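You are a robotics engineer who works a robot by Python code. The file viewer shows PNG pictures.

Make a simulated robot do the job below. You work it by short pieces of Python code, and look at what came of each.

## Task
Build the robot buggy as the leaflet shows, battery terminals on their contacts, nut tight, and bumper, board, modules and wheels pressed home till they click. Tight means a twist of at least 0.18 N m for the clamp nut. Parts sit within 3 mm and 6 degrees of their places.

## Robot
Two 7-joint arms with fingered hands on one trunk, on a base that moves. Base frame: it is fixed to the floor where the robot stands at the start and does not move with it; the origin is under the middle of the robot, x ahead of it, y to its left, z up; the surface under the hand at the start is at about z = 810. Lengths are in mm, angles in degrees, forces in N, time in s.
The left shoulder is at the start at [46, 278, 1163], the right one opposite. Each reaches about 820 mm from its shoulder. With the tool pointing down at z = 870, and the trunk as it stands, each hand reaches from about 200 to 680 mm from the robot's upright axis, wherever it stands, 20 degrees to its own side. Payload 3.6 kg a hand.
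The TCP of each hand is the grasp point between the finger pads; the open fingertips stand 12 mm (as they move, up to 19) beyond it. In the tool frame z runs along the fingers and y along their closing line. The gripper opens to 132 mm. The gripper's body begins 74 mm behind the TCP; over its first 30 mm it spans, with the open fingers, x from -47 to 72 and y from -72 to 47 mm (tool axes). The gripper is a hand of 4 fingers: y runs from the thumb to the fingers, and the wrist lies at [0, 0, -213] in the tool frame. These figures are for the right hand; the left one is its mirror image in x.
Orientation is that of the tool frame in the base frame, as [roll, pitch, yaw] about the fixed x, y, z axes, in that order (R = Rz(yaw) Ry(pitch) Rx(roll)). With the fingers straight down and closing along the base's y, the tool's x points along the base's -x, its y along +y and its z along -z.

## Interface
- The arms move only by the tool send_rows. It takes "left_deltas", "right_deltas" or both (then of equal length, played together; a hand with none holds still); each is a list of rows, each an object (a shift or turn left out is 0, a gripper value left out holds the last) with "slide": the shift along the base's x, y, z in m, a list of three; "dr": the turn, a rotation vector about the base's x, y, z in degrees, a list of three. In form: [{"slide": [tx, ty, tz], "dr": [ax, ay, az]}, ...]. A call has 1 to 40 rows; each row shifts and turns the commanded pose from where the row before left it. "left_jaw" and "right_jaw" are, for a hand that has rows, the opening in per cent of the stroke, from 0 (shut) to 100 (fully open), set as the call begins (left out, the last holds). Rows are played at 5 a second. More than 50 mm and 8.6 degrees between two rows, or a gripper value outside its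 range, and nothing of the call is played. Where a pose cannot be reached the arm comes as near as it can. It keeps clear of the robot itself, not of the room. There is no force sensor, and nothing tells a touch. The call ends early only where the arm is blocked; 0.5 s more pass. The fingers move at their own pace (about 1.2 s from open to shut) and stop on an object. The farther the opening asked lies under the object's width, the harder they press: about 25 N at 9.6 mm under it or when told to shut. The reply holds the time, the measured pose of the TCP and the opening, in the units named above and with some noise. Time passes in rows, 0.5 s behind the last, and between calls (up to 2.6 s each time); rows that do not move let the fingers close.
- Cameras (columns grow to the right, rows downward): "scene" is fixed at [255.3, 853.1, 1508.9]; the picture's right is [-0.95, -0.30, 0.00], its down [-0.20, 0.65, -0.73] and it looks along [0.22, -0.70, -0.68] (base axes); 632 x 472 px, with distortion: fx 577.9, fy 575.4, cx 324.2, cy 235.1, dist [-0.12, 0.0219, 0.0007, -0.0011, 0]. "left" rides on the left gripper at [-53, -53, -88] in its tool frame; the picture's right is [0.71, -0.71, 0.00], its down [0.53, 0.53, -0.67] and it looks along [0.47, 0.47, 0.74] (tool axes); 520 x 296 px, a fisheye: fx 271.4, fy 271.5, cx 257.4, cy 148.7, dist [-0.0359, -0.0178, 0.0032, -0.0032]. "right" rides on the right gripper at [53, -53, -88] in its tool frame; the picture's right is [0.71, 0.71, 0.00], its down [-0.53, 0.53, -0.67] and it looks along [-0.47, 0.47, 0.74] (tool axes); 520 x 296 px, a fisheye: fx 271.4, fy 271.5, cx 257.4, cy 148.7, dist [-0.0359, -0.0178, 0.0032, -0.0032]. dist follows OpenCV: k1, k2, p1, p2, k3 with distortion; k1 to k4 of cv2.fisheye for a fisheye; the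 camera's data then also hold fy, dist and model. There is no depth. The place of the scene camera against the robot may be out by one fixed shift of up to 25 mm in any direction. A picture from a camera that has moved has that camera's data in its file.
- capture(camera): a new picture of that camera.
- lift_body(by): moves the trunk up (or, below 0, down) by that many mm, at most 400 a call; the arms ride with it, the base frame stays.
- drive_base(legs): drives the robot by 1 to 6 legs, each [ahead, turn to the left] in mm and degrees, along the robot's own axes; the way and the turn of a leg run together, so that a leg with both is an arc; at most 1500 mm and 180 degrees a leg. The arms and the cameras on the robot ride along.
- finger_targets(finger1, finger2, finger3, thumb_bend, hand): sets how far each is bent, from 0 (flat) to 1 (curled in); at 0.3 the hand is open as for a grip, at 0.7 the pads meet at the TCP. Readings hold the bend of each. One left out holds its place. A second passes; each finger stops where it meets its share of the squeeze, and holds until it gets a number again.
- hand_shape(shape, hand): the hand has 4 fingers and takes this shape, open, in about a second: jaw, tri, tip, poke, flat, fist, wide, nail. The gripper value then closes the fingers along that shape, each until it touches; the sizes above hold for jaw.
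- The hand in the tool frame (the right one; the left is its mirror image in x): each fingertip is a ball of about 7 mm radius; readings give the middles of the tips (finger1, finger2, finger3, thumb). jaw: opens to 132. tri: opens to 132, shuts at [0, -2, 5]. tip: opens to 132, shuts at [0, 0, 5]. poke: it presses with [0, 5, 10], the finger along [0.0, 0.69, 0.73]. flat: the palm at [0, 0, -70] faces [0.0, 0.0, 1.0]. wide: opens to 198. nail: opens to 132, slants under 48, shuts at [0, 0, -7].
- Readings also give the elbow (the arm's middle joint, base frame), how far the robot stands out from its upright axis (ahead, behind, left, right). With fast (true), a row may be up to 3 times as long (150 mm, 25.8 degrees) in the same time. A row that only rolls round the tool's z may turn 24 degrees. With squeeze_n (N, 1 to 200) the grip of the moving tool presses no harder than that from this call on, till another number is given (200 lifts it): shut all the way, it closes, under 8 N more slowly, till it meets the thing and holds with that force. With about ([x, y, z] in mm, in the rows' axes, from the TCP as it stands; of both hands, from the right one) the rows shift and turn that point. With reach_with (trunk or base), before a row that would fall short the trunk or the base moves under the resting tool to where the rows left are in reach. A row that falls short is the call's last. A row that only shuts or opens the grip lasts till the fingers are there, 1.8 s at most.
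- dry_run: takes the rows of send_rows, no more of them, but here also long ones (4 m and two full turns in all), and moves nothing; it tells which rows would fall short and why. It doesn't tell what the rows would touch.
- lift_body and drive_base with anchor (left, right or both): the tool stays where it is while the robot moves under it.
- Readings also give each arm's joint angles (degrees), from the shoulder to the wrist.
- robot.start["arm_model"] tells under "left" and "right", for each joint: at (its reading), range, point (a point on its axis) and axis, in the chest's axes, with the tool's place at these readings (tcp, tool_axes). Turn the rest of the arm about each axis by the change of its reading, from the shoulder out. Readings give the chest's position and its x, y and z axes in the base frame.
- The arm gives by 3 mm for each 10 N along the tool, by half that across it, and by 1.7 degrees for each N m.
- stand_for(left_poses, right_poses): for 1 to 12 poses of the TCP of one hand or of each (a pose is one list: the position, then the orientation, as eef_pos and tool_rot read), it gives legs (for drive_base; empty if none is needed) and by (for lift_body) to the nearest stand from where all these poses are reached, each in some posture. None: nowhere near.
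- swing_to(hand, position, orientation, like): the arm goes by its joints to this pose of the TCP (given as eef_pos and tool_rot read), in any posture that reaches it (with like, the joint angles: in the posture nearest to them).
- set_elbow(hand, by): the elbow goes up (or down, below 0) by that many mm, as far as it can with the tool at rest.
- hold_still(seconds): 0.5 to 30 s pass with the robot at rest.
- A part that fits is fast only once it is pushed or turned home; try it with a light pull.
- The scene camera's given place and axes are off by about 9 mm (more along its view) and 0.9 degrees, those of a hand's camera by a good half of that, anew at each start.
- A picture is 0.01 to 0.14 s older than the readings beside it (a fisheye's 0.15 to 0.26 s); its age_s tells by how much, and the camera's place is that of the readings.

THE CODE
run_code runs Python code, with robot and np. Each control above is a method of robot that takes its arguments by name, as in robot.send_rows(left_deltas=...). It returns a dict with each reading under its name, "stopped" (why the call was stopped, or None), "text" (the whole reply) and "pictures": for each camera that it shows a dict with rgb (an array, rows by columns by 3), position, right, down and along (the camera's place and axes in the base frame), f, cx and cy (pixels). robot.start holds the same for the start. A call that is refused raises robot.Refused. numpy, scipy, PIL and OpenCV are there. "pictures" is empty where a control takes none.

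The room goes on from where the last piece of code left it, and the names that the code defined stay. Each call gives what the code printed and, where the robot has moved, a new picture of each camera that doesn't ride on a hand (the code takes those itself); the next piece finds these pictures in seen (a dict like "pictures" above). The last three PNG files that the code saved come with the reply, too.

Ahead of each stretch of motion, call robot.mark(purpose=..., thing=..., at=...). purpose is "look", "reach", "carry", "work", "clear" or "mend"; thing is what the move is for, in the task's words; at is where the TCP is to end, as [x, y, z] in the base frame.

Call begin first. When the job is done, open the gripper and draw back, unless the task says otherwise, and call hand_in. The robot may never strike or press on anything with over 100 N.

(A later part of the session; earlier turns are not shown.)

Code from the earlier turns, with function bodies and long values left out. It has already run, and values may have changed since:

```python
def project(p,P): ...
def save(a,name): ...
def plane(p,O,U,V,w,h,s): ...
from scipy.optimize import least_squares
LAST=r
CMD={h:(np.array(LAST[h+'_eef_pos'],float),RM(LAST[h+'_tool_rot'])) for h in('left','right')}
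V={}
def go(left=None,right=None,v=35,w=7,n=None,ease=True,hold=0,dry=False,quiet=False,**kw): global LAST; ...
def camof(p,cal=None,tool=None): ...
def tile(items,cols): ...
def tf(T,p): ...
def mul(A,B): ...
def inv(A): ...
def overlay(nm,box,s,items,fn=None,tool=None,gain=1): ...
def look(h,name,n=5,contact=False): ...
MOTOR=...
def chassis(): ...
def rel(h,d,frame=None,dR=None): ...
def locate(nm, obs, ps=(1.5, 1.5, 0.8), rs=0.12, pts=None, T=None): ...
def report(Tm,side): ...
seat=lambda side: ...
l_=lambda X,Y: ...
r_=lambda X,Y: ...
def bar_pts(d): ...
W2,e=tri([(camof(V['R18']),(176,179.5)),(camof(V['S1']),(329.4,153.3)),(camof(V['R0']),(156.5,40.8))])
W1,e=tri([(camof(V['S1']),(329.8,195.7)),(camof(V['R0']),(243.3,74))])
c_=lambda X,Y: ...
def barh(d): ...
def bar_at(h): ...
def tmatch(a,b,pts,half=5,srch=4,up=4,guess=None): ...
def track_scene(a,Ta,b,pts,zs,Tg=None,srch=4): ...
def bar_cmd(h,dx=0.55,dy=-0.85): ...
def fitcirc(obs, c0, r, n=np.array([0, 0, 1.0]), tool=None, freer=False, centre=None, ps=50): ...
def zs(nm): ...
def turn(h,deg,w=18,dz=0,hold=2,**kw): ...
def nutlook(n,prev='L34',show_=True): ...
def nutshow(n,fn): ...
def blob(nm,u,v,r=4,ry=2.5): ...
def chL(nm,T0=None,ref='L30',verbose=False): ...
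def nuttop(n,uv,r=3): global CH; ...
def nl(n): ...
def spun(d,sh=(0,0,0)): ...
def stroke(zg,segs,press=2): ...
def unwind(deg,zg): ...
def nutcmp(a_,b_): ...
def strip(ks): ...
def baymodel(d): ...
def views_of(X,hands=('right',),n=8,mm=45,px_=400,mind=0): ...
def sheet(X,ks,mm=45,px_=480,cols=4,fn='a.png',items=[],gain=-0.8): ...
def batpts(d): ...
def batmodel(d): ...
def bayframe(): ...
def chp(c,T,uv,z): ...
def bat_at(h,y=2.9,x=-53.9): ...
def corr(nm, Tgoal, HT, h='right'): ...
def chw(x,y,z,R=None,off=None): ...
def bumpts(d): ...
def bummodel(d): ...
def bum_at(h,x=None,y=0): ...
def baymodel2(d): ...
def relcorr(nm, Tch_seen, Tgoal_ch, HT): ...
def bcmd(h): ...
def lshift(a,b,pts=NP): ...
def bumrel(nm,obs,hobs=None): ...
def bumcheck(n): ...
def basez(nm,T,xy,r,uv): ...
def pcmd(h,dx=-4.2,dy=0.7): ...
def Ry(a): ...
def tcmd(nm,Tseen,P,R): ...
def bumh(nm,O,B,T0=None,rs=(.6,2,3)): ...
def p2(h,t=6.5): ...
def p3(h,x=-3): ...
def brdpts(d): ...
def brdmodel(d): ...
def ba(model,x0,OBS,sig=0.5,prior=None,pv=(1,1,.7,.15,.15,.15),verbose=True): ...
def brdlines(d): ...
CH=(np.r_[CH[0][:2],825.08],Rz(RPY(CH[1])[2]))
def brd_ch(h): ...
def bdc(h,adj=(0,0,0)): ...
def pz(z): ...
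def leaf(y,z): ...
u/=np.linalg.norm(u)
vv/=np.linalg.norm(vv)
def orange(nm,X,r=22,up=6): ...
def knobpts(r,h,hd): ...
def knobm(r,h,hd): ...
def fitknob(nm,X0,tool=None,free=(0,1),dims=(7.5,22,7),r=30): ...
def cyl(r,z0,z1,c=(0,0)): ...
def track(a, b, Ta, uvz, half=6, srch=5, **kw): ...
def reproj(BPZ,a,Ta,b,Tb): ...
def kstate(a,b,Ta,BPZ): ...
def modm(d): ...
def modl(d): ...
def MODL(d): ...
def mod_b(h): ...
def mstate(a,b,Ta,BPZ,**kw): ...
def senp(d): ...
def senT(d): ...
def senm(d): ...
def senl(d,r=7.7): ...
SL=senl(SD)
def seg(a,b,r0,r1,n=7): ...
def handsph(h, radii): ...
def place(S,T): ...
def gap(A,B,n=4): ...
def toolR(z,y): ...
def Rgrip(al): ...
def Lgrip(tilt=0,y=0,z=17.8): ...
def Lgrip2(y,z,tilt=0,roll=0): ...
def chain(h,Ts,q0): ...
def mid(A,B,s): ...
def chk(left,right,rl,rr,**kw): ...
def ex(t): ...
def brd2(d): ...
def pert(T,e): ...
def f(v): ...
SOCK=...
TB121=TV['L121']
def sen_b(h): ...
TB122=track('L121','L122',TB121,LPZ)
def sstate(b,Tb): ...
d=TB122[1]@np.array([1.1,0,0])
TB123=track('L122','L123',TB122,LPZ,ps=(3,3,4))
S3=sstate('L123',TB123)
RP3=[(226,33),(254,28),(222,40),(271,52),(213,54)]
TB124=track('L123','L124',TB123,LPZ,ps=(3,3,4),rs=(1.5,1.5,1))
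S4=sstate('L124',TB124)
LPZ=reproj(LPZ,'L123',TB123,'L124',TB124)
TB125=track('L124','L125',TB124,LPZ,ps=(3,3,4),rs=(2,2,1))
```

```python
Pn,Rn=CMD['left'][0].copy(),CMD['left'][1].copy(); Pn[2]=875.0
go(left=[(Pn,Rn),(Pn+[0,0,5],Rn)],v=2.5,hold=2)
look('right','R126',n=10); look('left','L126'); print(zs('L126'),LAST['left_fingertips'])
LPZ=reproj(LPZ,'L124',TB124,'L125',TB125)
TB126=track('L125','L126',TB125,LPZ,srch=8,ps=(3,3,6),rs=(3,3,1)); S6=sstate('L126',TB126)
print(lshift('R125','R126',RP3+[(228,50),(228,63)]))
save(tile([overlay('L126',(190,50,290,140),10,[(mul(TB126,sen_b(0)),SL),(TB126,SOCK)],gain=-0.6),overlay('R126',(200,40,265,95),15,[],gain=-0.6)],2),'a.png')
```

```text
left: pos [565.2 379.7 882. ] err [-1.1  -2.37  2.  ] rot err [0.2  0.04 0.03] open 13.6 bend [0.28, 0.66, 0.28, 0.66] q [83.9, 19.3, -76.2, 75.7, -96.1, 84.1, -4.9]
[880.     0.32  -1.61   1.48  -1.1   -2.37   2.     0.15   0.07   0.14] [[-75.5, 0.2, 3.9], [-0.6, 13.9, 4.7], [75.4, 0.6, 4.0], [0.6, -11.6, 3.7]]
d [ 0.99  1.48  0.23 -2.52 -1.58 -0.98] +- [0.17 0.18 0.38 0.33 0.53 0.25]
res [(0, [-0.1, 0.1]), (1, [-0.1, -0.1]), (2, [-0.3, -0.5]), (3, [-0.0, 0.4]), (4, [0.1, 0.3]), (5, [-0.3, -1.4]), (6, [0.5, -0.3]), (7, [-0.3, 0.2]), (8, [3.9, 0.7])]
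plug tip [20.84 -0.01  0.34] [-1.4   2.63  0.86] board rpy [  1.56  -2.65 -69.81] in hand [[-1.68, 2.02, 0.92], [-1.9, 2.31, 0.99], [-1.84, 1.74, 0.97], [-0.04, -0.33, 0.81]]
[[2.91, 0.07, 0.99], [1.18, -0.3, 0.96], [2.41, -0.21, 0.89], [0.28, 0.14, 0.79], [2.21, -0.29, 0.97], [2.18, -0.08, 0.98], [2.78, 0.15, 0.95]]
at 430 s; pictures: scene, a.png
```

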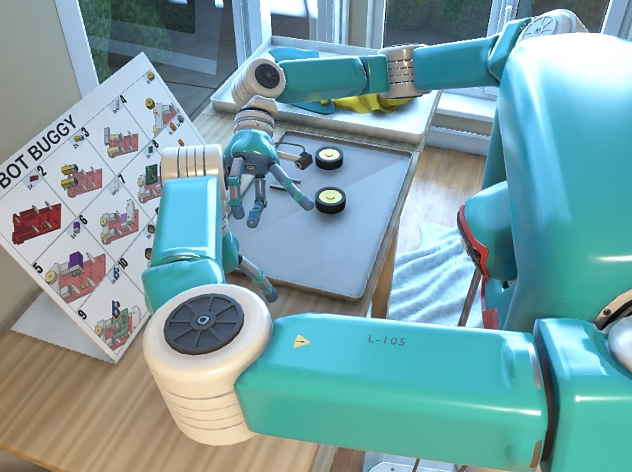

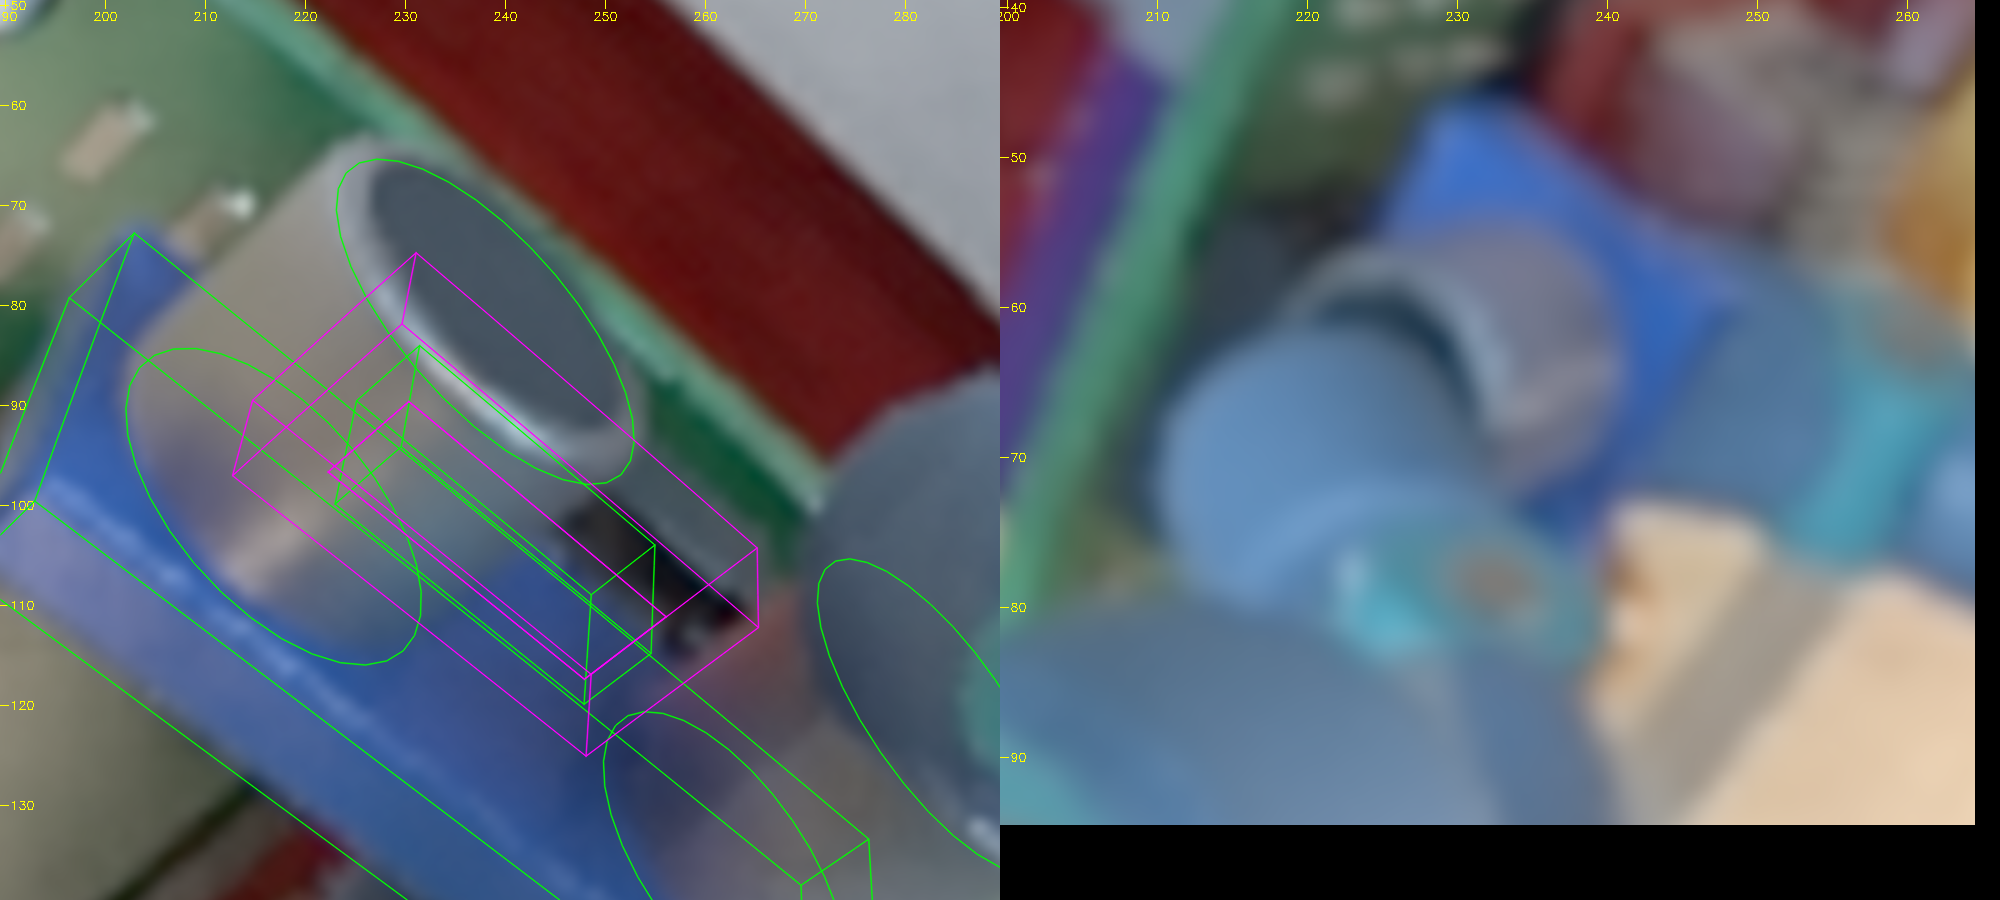

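```python
print(W1,W2,MOTOR if not isinstance(MOTOR,list) else len(MOTOR))
for X in [(505,56.2,826),(548,-71.5,826)]:
    print([(k,round(d),uv.round().tolist()) for d,k,uv in views_of(X,('right',))[:24]])
sheet(np.array((505,56.2,826.)),[k for d,k,uv in views_of((505,56.2,826),('right',))[:12]],mm=45,fn='a.png',gain=-0.7)
sheet(np.array((548,-71.5,826.)),[k for d,k,uv in views_of((548,-71.5,826),('right',))[:12]],mm=45,fn='b.png',gain=-0.7)
save(tile([plane(camof(V[k]),leaf(400,890),u,vv,200,85,9) for k in ['R117','R87']],1),'c.png')
```

```text
[504.96  56.22 833.16] [547.96 -71.46 834.26] 26
[('R13', 175, [307.0, 225.0]), ('R12', 181, [313.0, 227.0]), ('R14', 194, [252.0, 134.0]), ('R96', 199, [168.0, 236.0]), ('R61', 212, [312.0, 213.0]), ('R11', 213, [301.0, 171.0]), ('R95', 216, [175.0, 208.0]), ('R21', 217, [376.0, 263.0]), ('R20', 218, [377.0, 260.0]), ('R60', 219, [308.0, 202.0]), ('R22', 221, [343.0, 187.0]), ('R19', 232, [379.0, 217.0]), ('R115', 238, [22.0, 180.0]), ('R114', 239, [20.0, 179.0]), ('R29', 247, [392.0, 214.0]), ('R28', 249, [392.0, 208.0]), ('R113', 249, [33.0, 158.0]), ('R116', 250, [36.0, 156.0]), ('R18', 256, [323.0, 211.0]), ('R0', 398, [243.0, 72.0]), ('R112', 421, [21.0, 153.0]), ('R91', 431, [304.0, 285.0]), ('R94', 432, [270.0, 265.0]), ('R84', 433, [302.0, 283.0])]
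[('R29', 149, [401.0, 77.0]), ('R28', 153, [397.0, 71.0]), ('R13', 181, [99.0, 195.0]), ('R12', 182, [108.0, 200.0]), ('R21', 185, [193.0, 259.0]), ('R20', 186, [195.0, 257.0]), ('R19', 204, [212.0, 216.0]), ('R22', 207, [171.0, 172.0]), ('R11', 213, [130.0, 143.0]), ('R14', 215, [80.0, 97.0]), ('R18', 217, [178.0, 172.0]), ('R61', 225, [466.0, 151.0]), ('R60', 232, [458.0, 143.0]), ('R96', 306, [82.0, 252.0]), ('R95', 318, [91.0, 232.0]), ('R0', 401, [158.0, 39.0]), ('R112', 543, [19.0, 188.0]), ('R94', 546, [306.0, 286.0]), ('R57', 620, [80.0, 277.0]), ('R49', 622, [90.0, 283.0]), ('R56', 622, [86.0, 281.0]), ('R45', 622, [91.0, 281.0]), ('R53', 622, [91.0, 282.0]), ('R47', 623, [92.0, 283.0])]
at 430 s; pictures: a.png, b.png, c.png
```

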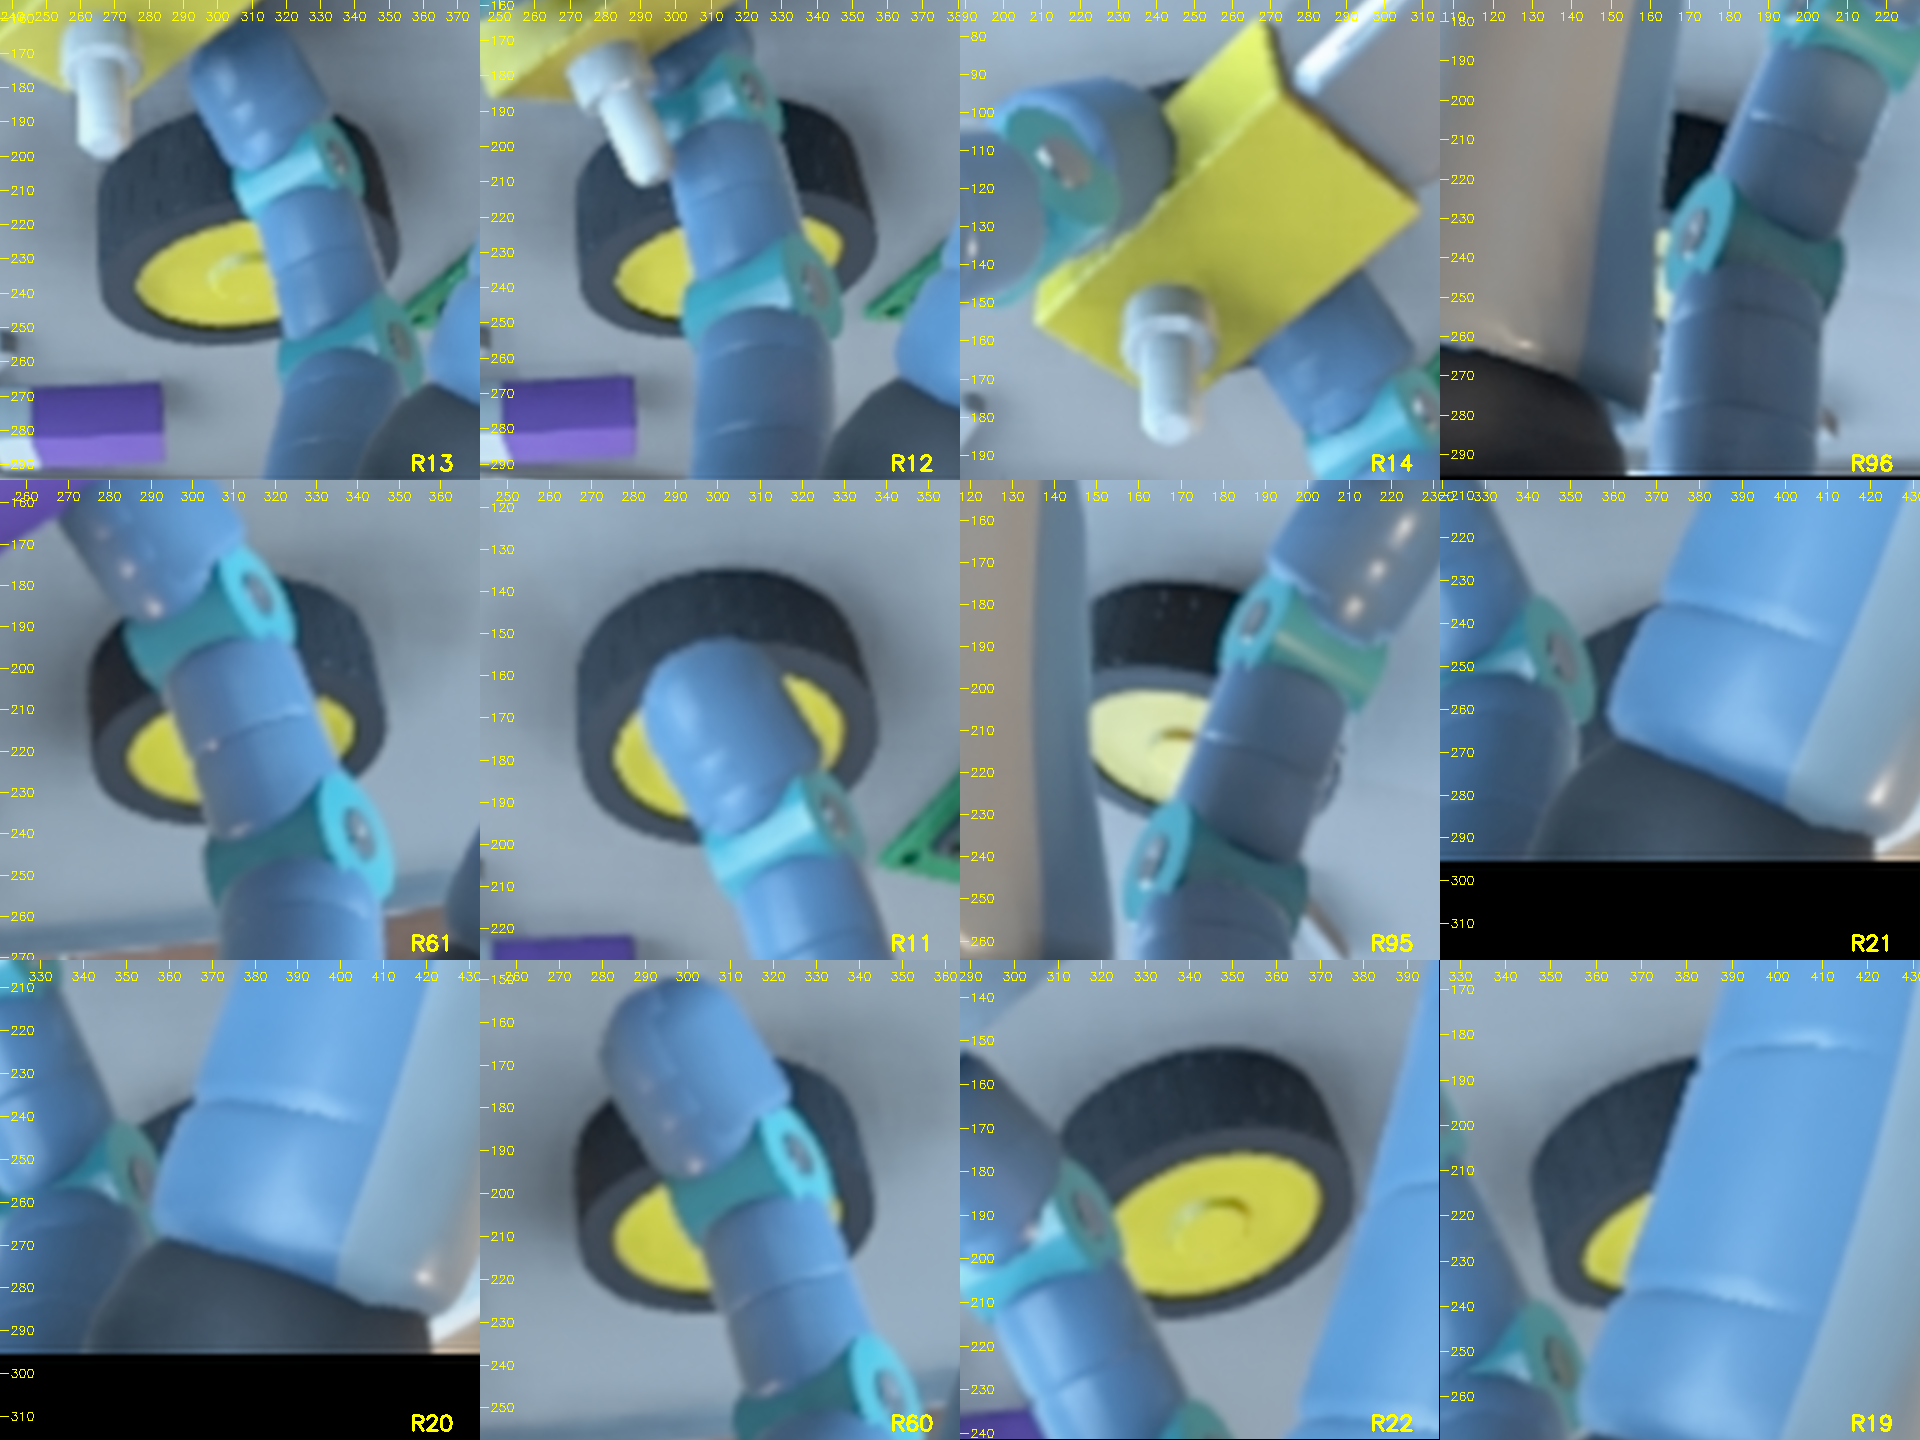

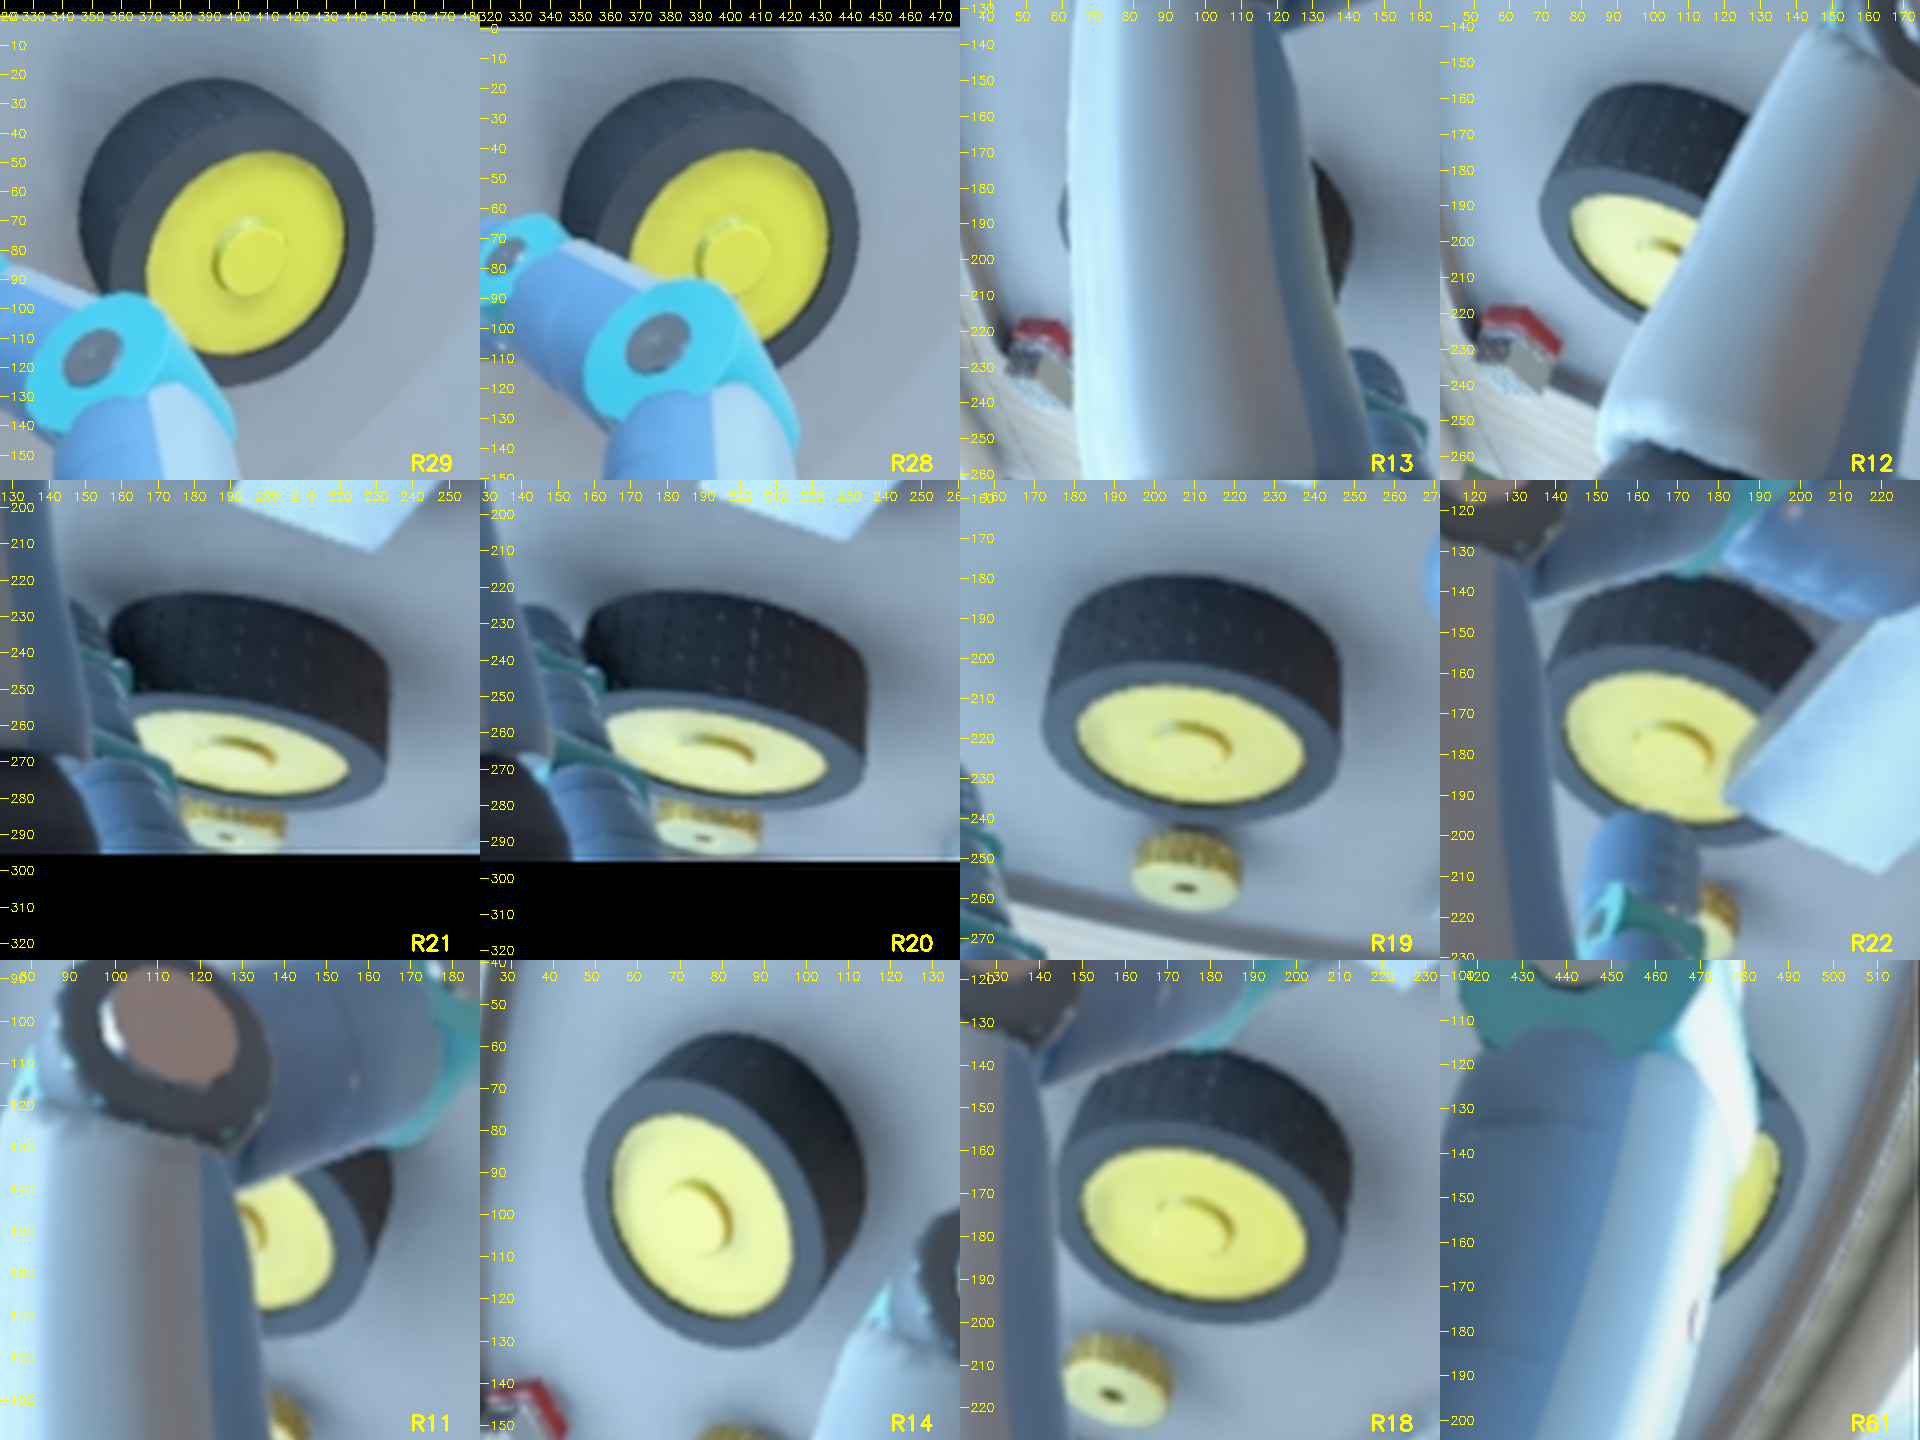

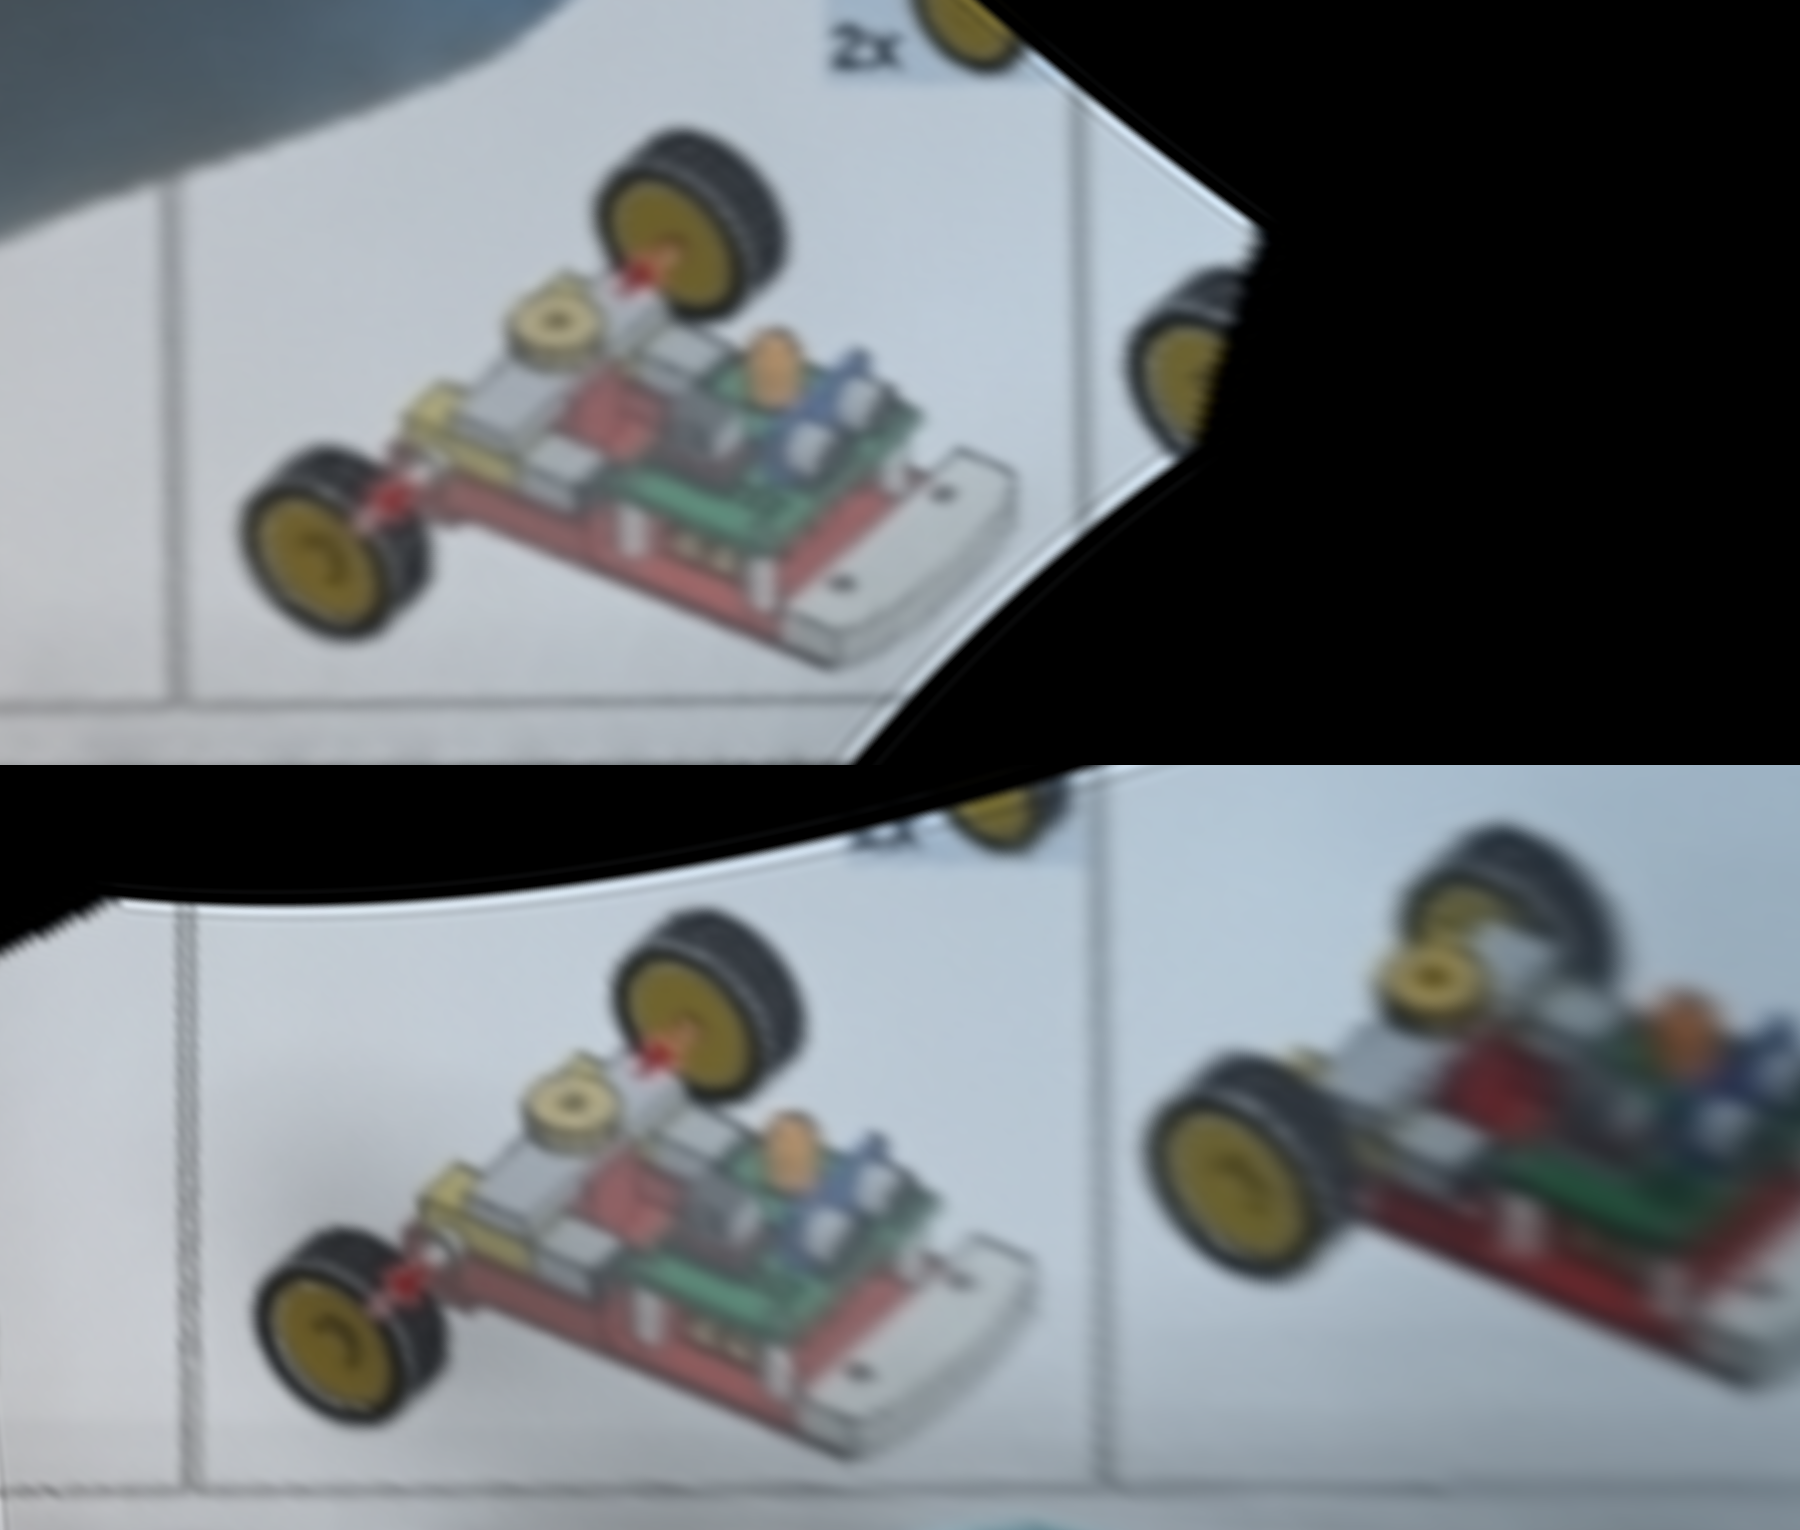

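```python
from scipy.ndimage import map_coordinates
def edge_pts(nm,uv,nrm,feat,half=3.5):
    # strongest step of feat along the normal near each point
    img=feat(V[nm]['rgb'].astype(float)); t=np.linspace(-half,half,29); S=uv[:,None,:]+t[None,:,None]*nrm[:,None,:]
    p=map_coordinates(img,[S[...,1],S[...,0]],order=3,mode='nearest'); g=np.gradient(p,t,axis=1); j=g[:,2:-2].argmax(1)+2; i=np.arange(len(j))
    a,b,c=g[i,j-1],g[i,j],g[i,j+1]; off=t[j]+0.5*(a-c)/np.minimum(a-2*b+c,-1e-6)*(t[1]-t[0])
    return uv+np.clip(off,-half,half)[:,None]*nrm,b,p[:,0],p[:,-1]
TH_=np.linspace(0,2*np.pi,72,endpoint=False); CIRC=np.c_[np.cos(TH_),np.sin(TH_),0*TH_]
def ring(c,T,r,z):
    uv=project(c,tf(T,CIRC*r+[0,0,z])); tg=np.roll(uv,-1,0)-np.roll(uv,1,0); n=np.c_[tg[:,1],-tg[:,0]]; n/=np.linalg.norm(n,axis=1)[:,None]
    n*=np.sign(((uv-uv.mean(0))*n).sum(1))[:,None]; return uv,n
lum=lambda a:np.log(a.mean(2)+12); yel=lambda a:-(a[...,0]+a[...,1]-2*a[...,2])/(a.sum(2)+60)
def wheel_edges(nm,T,d,tool=None,half=3.5):
    c=camof(V[nm],tool=tool); o=[]; cl=tf(inv(T),c['position']); facing=(CIRC[:,:2]@cl[:2])>d['r']
    top=cl[2]>d['w']/2
    for key,r,z,feat,sel in [('hub','rh','zh',yel,np.ones(72,bool)&top),('top','r','w',lum,~facing if top else facing),('bot','r','z0',lum,facing if top else ~facing)]:
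        uv,n=ring(c,T,d[r],d[z]); e,g,p0,p1=edge_pts(nm,uv,n,feat,half); ok=sel&(g>(0.06 if key=='hub' else 0.12))&(e[:,0]>2)&(e[:,1]>2)&(e[:,0]<517)&(e[:,1]<293)
        o.append((r,z,ok,e,n))
    return o
ks=['R19','R14','R18','R21','R29','R22']; d=dict(r=27,w=20,rh=21,zh=20,z0=0); x=np.r_[548,-71.5,813.9,27,20,21,20,np.zeros(3*len(ks))]
for it in range(3):
    d.update(r=x[3],w=x[4],rh=x[5],zh=x[6]); E={k:wheel_edges(k,(x[:3]+x[7+3*i:10+3*i],np.eye(3)),d,half=3.5 if it<2 else 2) for i,k in enumerate(ks)}
    def f(x):
        dd=dict(r=x[3],w=x[4],rh=x[5],zh=x[6],z0=0); o=[]
        for i,k in enumerate(ks):
            c=camof(V[k]); T=(x[:3]+x[7+3*i:10+3*i],np.eye(3))
            for r,z,ok,e,n in E[k]: o.append((((project(c,tf(T,CIRC*dd[r]+[0,0,dd[z]]))-e)*n).sum(1)[ok])/0.6)
            o.append(x[7+3*i:10+3*i]/0.6)
        return np.concatenate(o)
    s=least_squares(f,x,loss='cauchy'); x=s.x; print(x[:7],np.median(np.abs(s.fun)),len(s.fun))
print(x[7:].reshape(-1,3)); WD=dict(r=x[3],w=x[4],rh=x[5],zh=x[6],z0=0); W2b=x[:3].copy()
def WHL(d): return cyl(d['r'],0,d['w'])+cyl(d['rh'],d['zh'],d['zh'])
sheet(np.array((548,-71.5,826.)),ks,mm=40,px_=640,cols=3,fn='a.png',gain=-0.6,items=[((W2b,np.eye(3)),WHL(WD))])
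```

```text
[548.78 -71.78 814.15  27.39  19.36  21.27  18.73] 0.3024809451703641 827
[548.78 -71.78 814.12  27.39  19.39  21.29  18.74] 0.29008941044798475 824
[548.73 -71.82 814.15  27.38  19.42  21.3   18.73] 0.26923110359836283 798
[[-0.23 -0.94 -0.12]
 [-0.82 -1.16  1.09]
 [-0.18  0.27  0.02]
 [ 0.25  0.09  0.12]
 [ 0.14  0.1  -0.16]
 [ 0.57  0.11 -0.14]]
at 430 s; pictures: a.png
```

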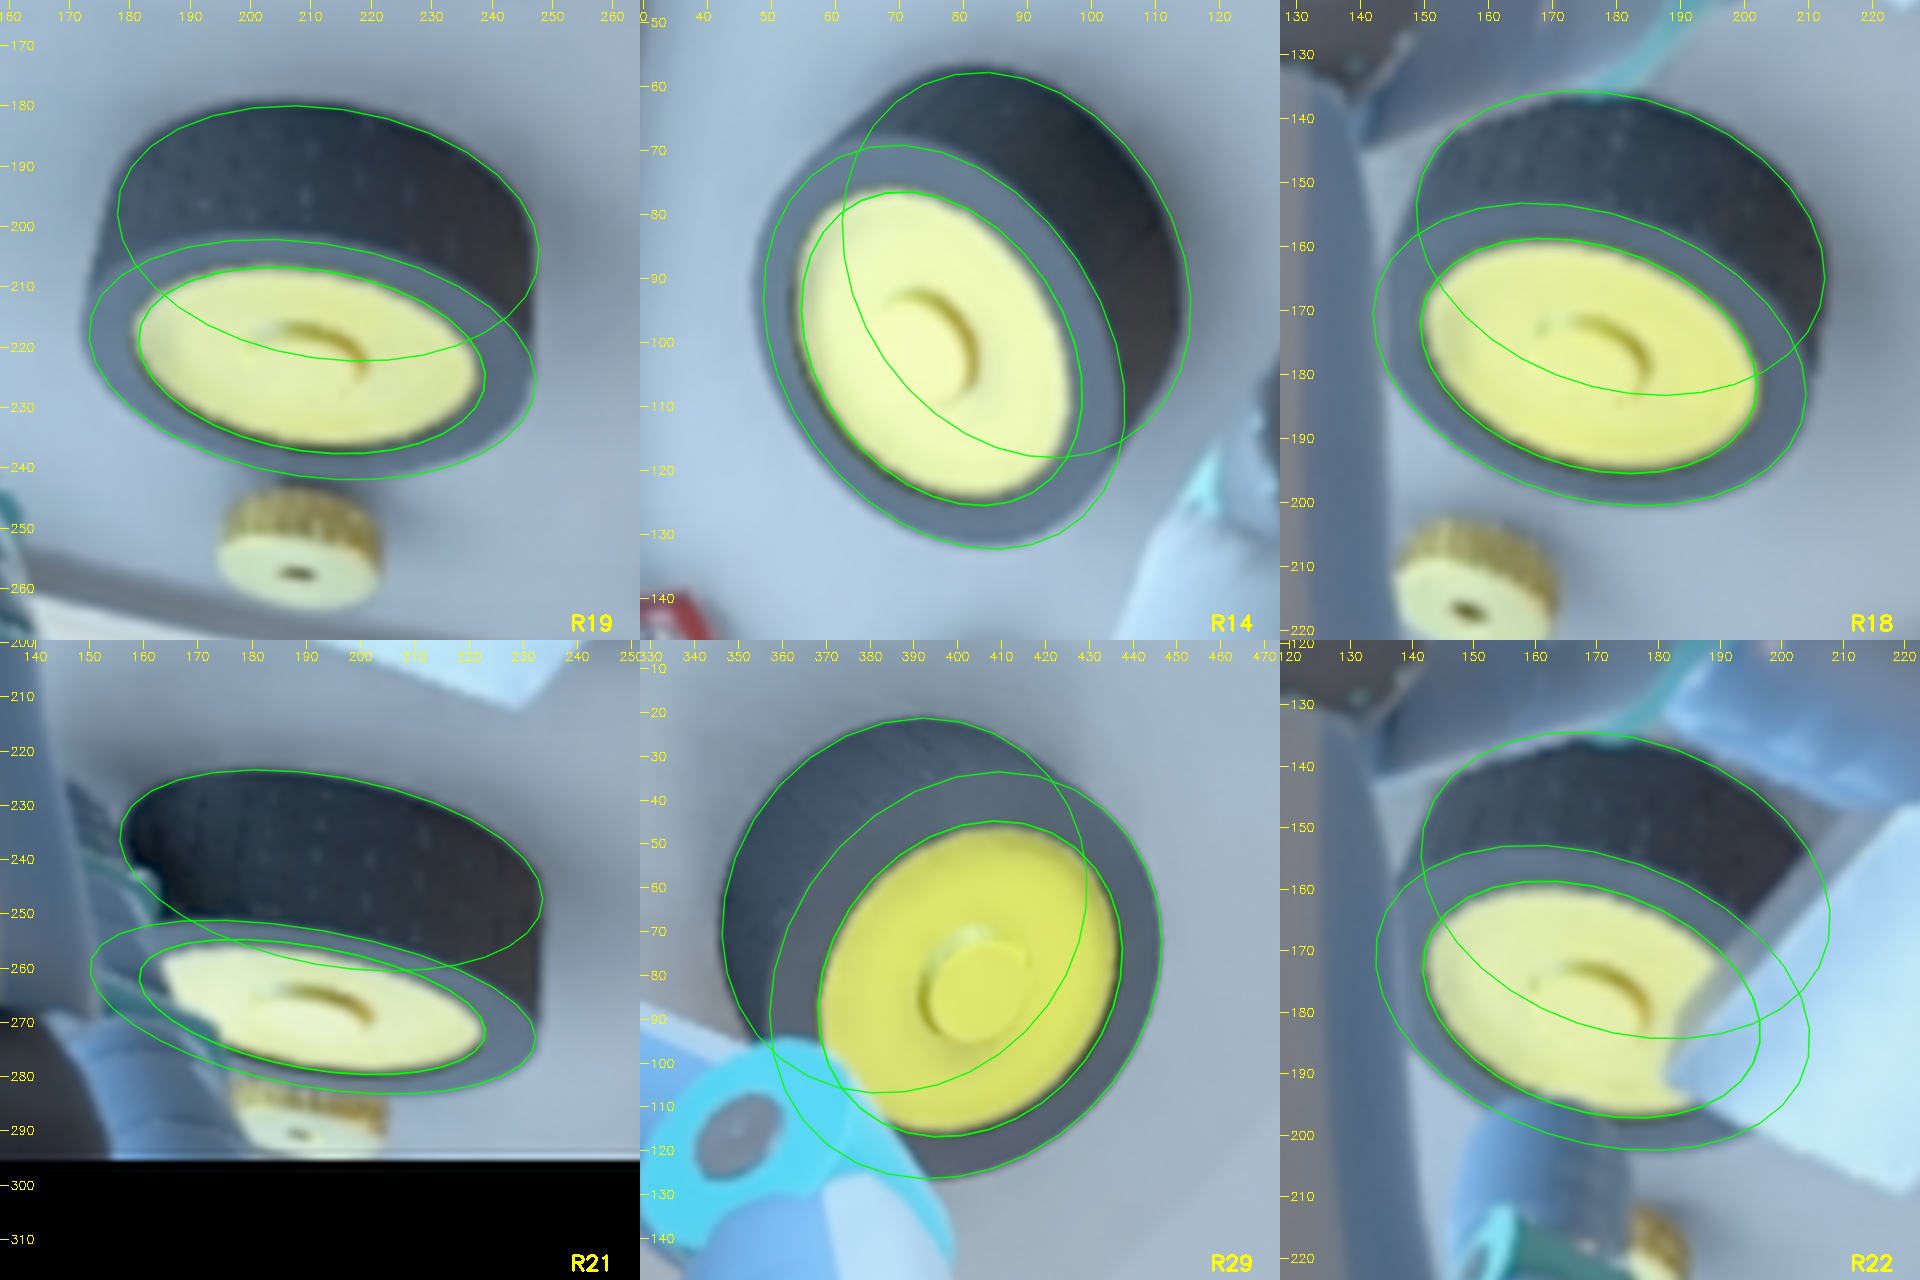

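```python
Xf=tf(CH,[-148,0,-5])
vs=views_of(Xf,('left','right'))
o=[]
for d_,k,uv in vs:
    c=camof(V[k]); q=tf(inv(CH),c['position'])-[-148,0,-5]; o.append((k,round(d_),round(np.degrees(np.arcsin(q[2]/d_))),round(np.degrees(np.arctan2(q[1],q[0])))))
print([x for x in o if x[2]<48])
save(overlay('L112',(205,160,325,245),15,[],gain=-0.5),'a.png')
```

```text
[('L14', 163, 42, -39), ('L13', 168, 44, -39), ('R63', 190, 36, -20), ('R65', 192, 38, -20), ('R62', 197, 39, -20), ('R64', 198, 39, -20), ('L44', 209, 18, 126), ('L53', 209, 18, 126), ('L52', 209, 18, 126), ('L51', 209, 18, 126), ('L54', 209, 18, 126), ('L50', 210, 18, 126), ('L55', 210, 18, 126), ('L56', 210, 18, 126), ('L48', 210, 18, 126), ('L49', 210, 18, 126), ('L47', 210, 18, 126), ('L46', 210, 18, 126), ('L45', 210, 18, 126), ('L43', 210, 18, 126), ('L41', 212, 20, 126), ('L42', 212, 20, 126), ('L124', 219, 40, 13), ('L125', 219, 40, 13), ('L123', 221, 41, 13), ('L126', 221, 41, 13), ('R66', 223, 47, -20), ('L122', 224, 43, 13), ('L121', 233, 43, 13), ('L22', 272, 40, 137), ('L27', 272, 40, 137), ('L23', 272, 40, 137), ('L24', 272, 40, 137), ('L25', 272, 40, 137), ('L40', 287, 37, 137), ('L32', 287, 37, 137), ('L31', 287, 37, 137), ('L33', 287, 37, 137), ('L34', 287, 37, 137), ('L30', 287, 37, 137), ('L35', 287, 37, 137), ('L36', 287, 37, 137), ('L37', 287, 37, 137), ('L38', 287, 37, 137), ('L39', 287, 37, 137), ('L80', 288, 38, 137), ('L101', 288, 38, 137), ('L75', 288, 38, 137), ('L76', 288, 38, 137), ('L78', 288, 38, 137), ('L79', 288, 38, 137), ('L110', 288, 38, 137), ('L77', 288, 38, 137), ('L103', 288, 38, 137), ('L112', 288, 38, 137), ('L85', 288, 38, 137), ('L86', 288, 38, 137), ('L73', 288, 38, 137), ('L72', 288, 38, 137), ('L108', 288, 38, 137), ('L107', 288, 38, 137), ('L109', 288, 38, 137), ('L74',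 288, 38, 137), ('L102', 288, 38, 137), ('L89', 288, 38, 137), ('L111', 288, 38, 137), ('L65', 288, 38, 137), ('L90', 288, 38, 137), ('L82', 288, 38, 137), ('L87', 288, 38, 137), ('L83', 288, 38, 137), ('L84', 288, 38, 137), ('L71', 288, 38, 137), ('L100', 288, 38, 137), ('L69', 289, 38, 137), ('L70', 289, 38, 137), ('L66', 289, 38, 137), ('L94', 289, 38, 137), ('L92', 289, 38, 137), ('L91', 289, 38, 137), ('L59', 289, 38, 137), ('L64', 289, 38, 137), ('L98', 289, 38, 137), ('L97', 289, 38, 137), ('L99', 289, 38, 137), ('L57', 289, 38, 137), ('L62', 289, 38, 137), ('L63', 289, 38, 137), ('L58', 289, 38, 137), ('L93', 289, 38, 137), ('R117', 304, 25, -26), ('R119', 304, 25, -26), ('R118', 304, 25, -26), ('R114', 321, 18, -52), ('R115', 323, 18, -52), ('R113', 332, 22, -52), ('R116', 332, 22, -52), ('R68', 337, 21, -3), ('R67', 341, 22, -3), ('R124', 359, 24, -22), ('R120', 359, 24, -22), ('R123', 359, 24, -22), ('R122', 359, 24, -22), ('R121', 359, 24, -22), ('R126', 359, 24, -22), ('R125', 359, 24, -22), ('R4', 394, 14, -21), ('R5', 394, 14, -21), ('R6', 399, 23, -24), ('R2', 399, 42, -27), ('R3b', 414, 24, -22), ('R3', 414, 24, -22), ('R81', 415, 17, -35), ('R80', 416, 18, -35), ('R14', 548, 17, -35), ('R13', 567, 10, -35), ('R12', 574, 10, -35), ('R11', 588, 15, -35), ('R22', 608, 13, -35), ('R21', 627, 7, -35), ('R20', 628, 7, -35), ('R19', 631, 11, -35), ('R18', 655, 13, -34), ('R0', 679, 32, -38)]
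at 430 s; pictures: a.png
```

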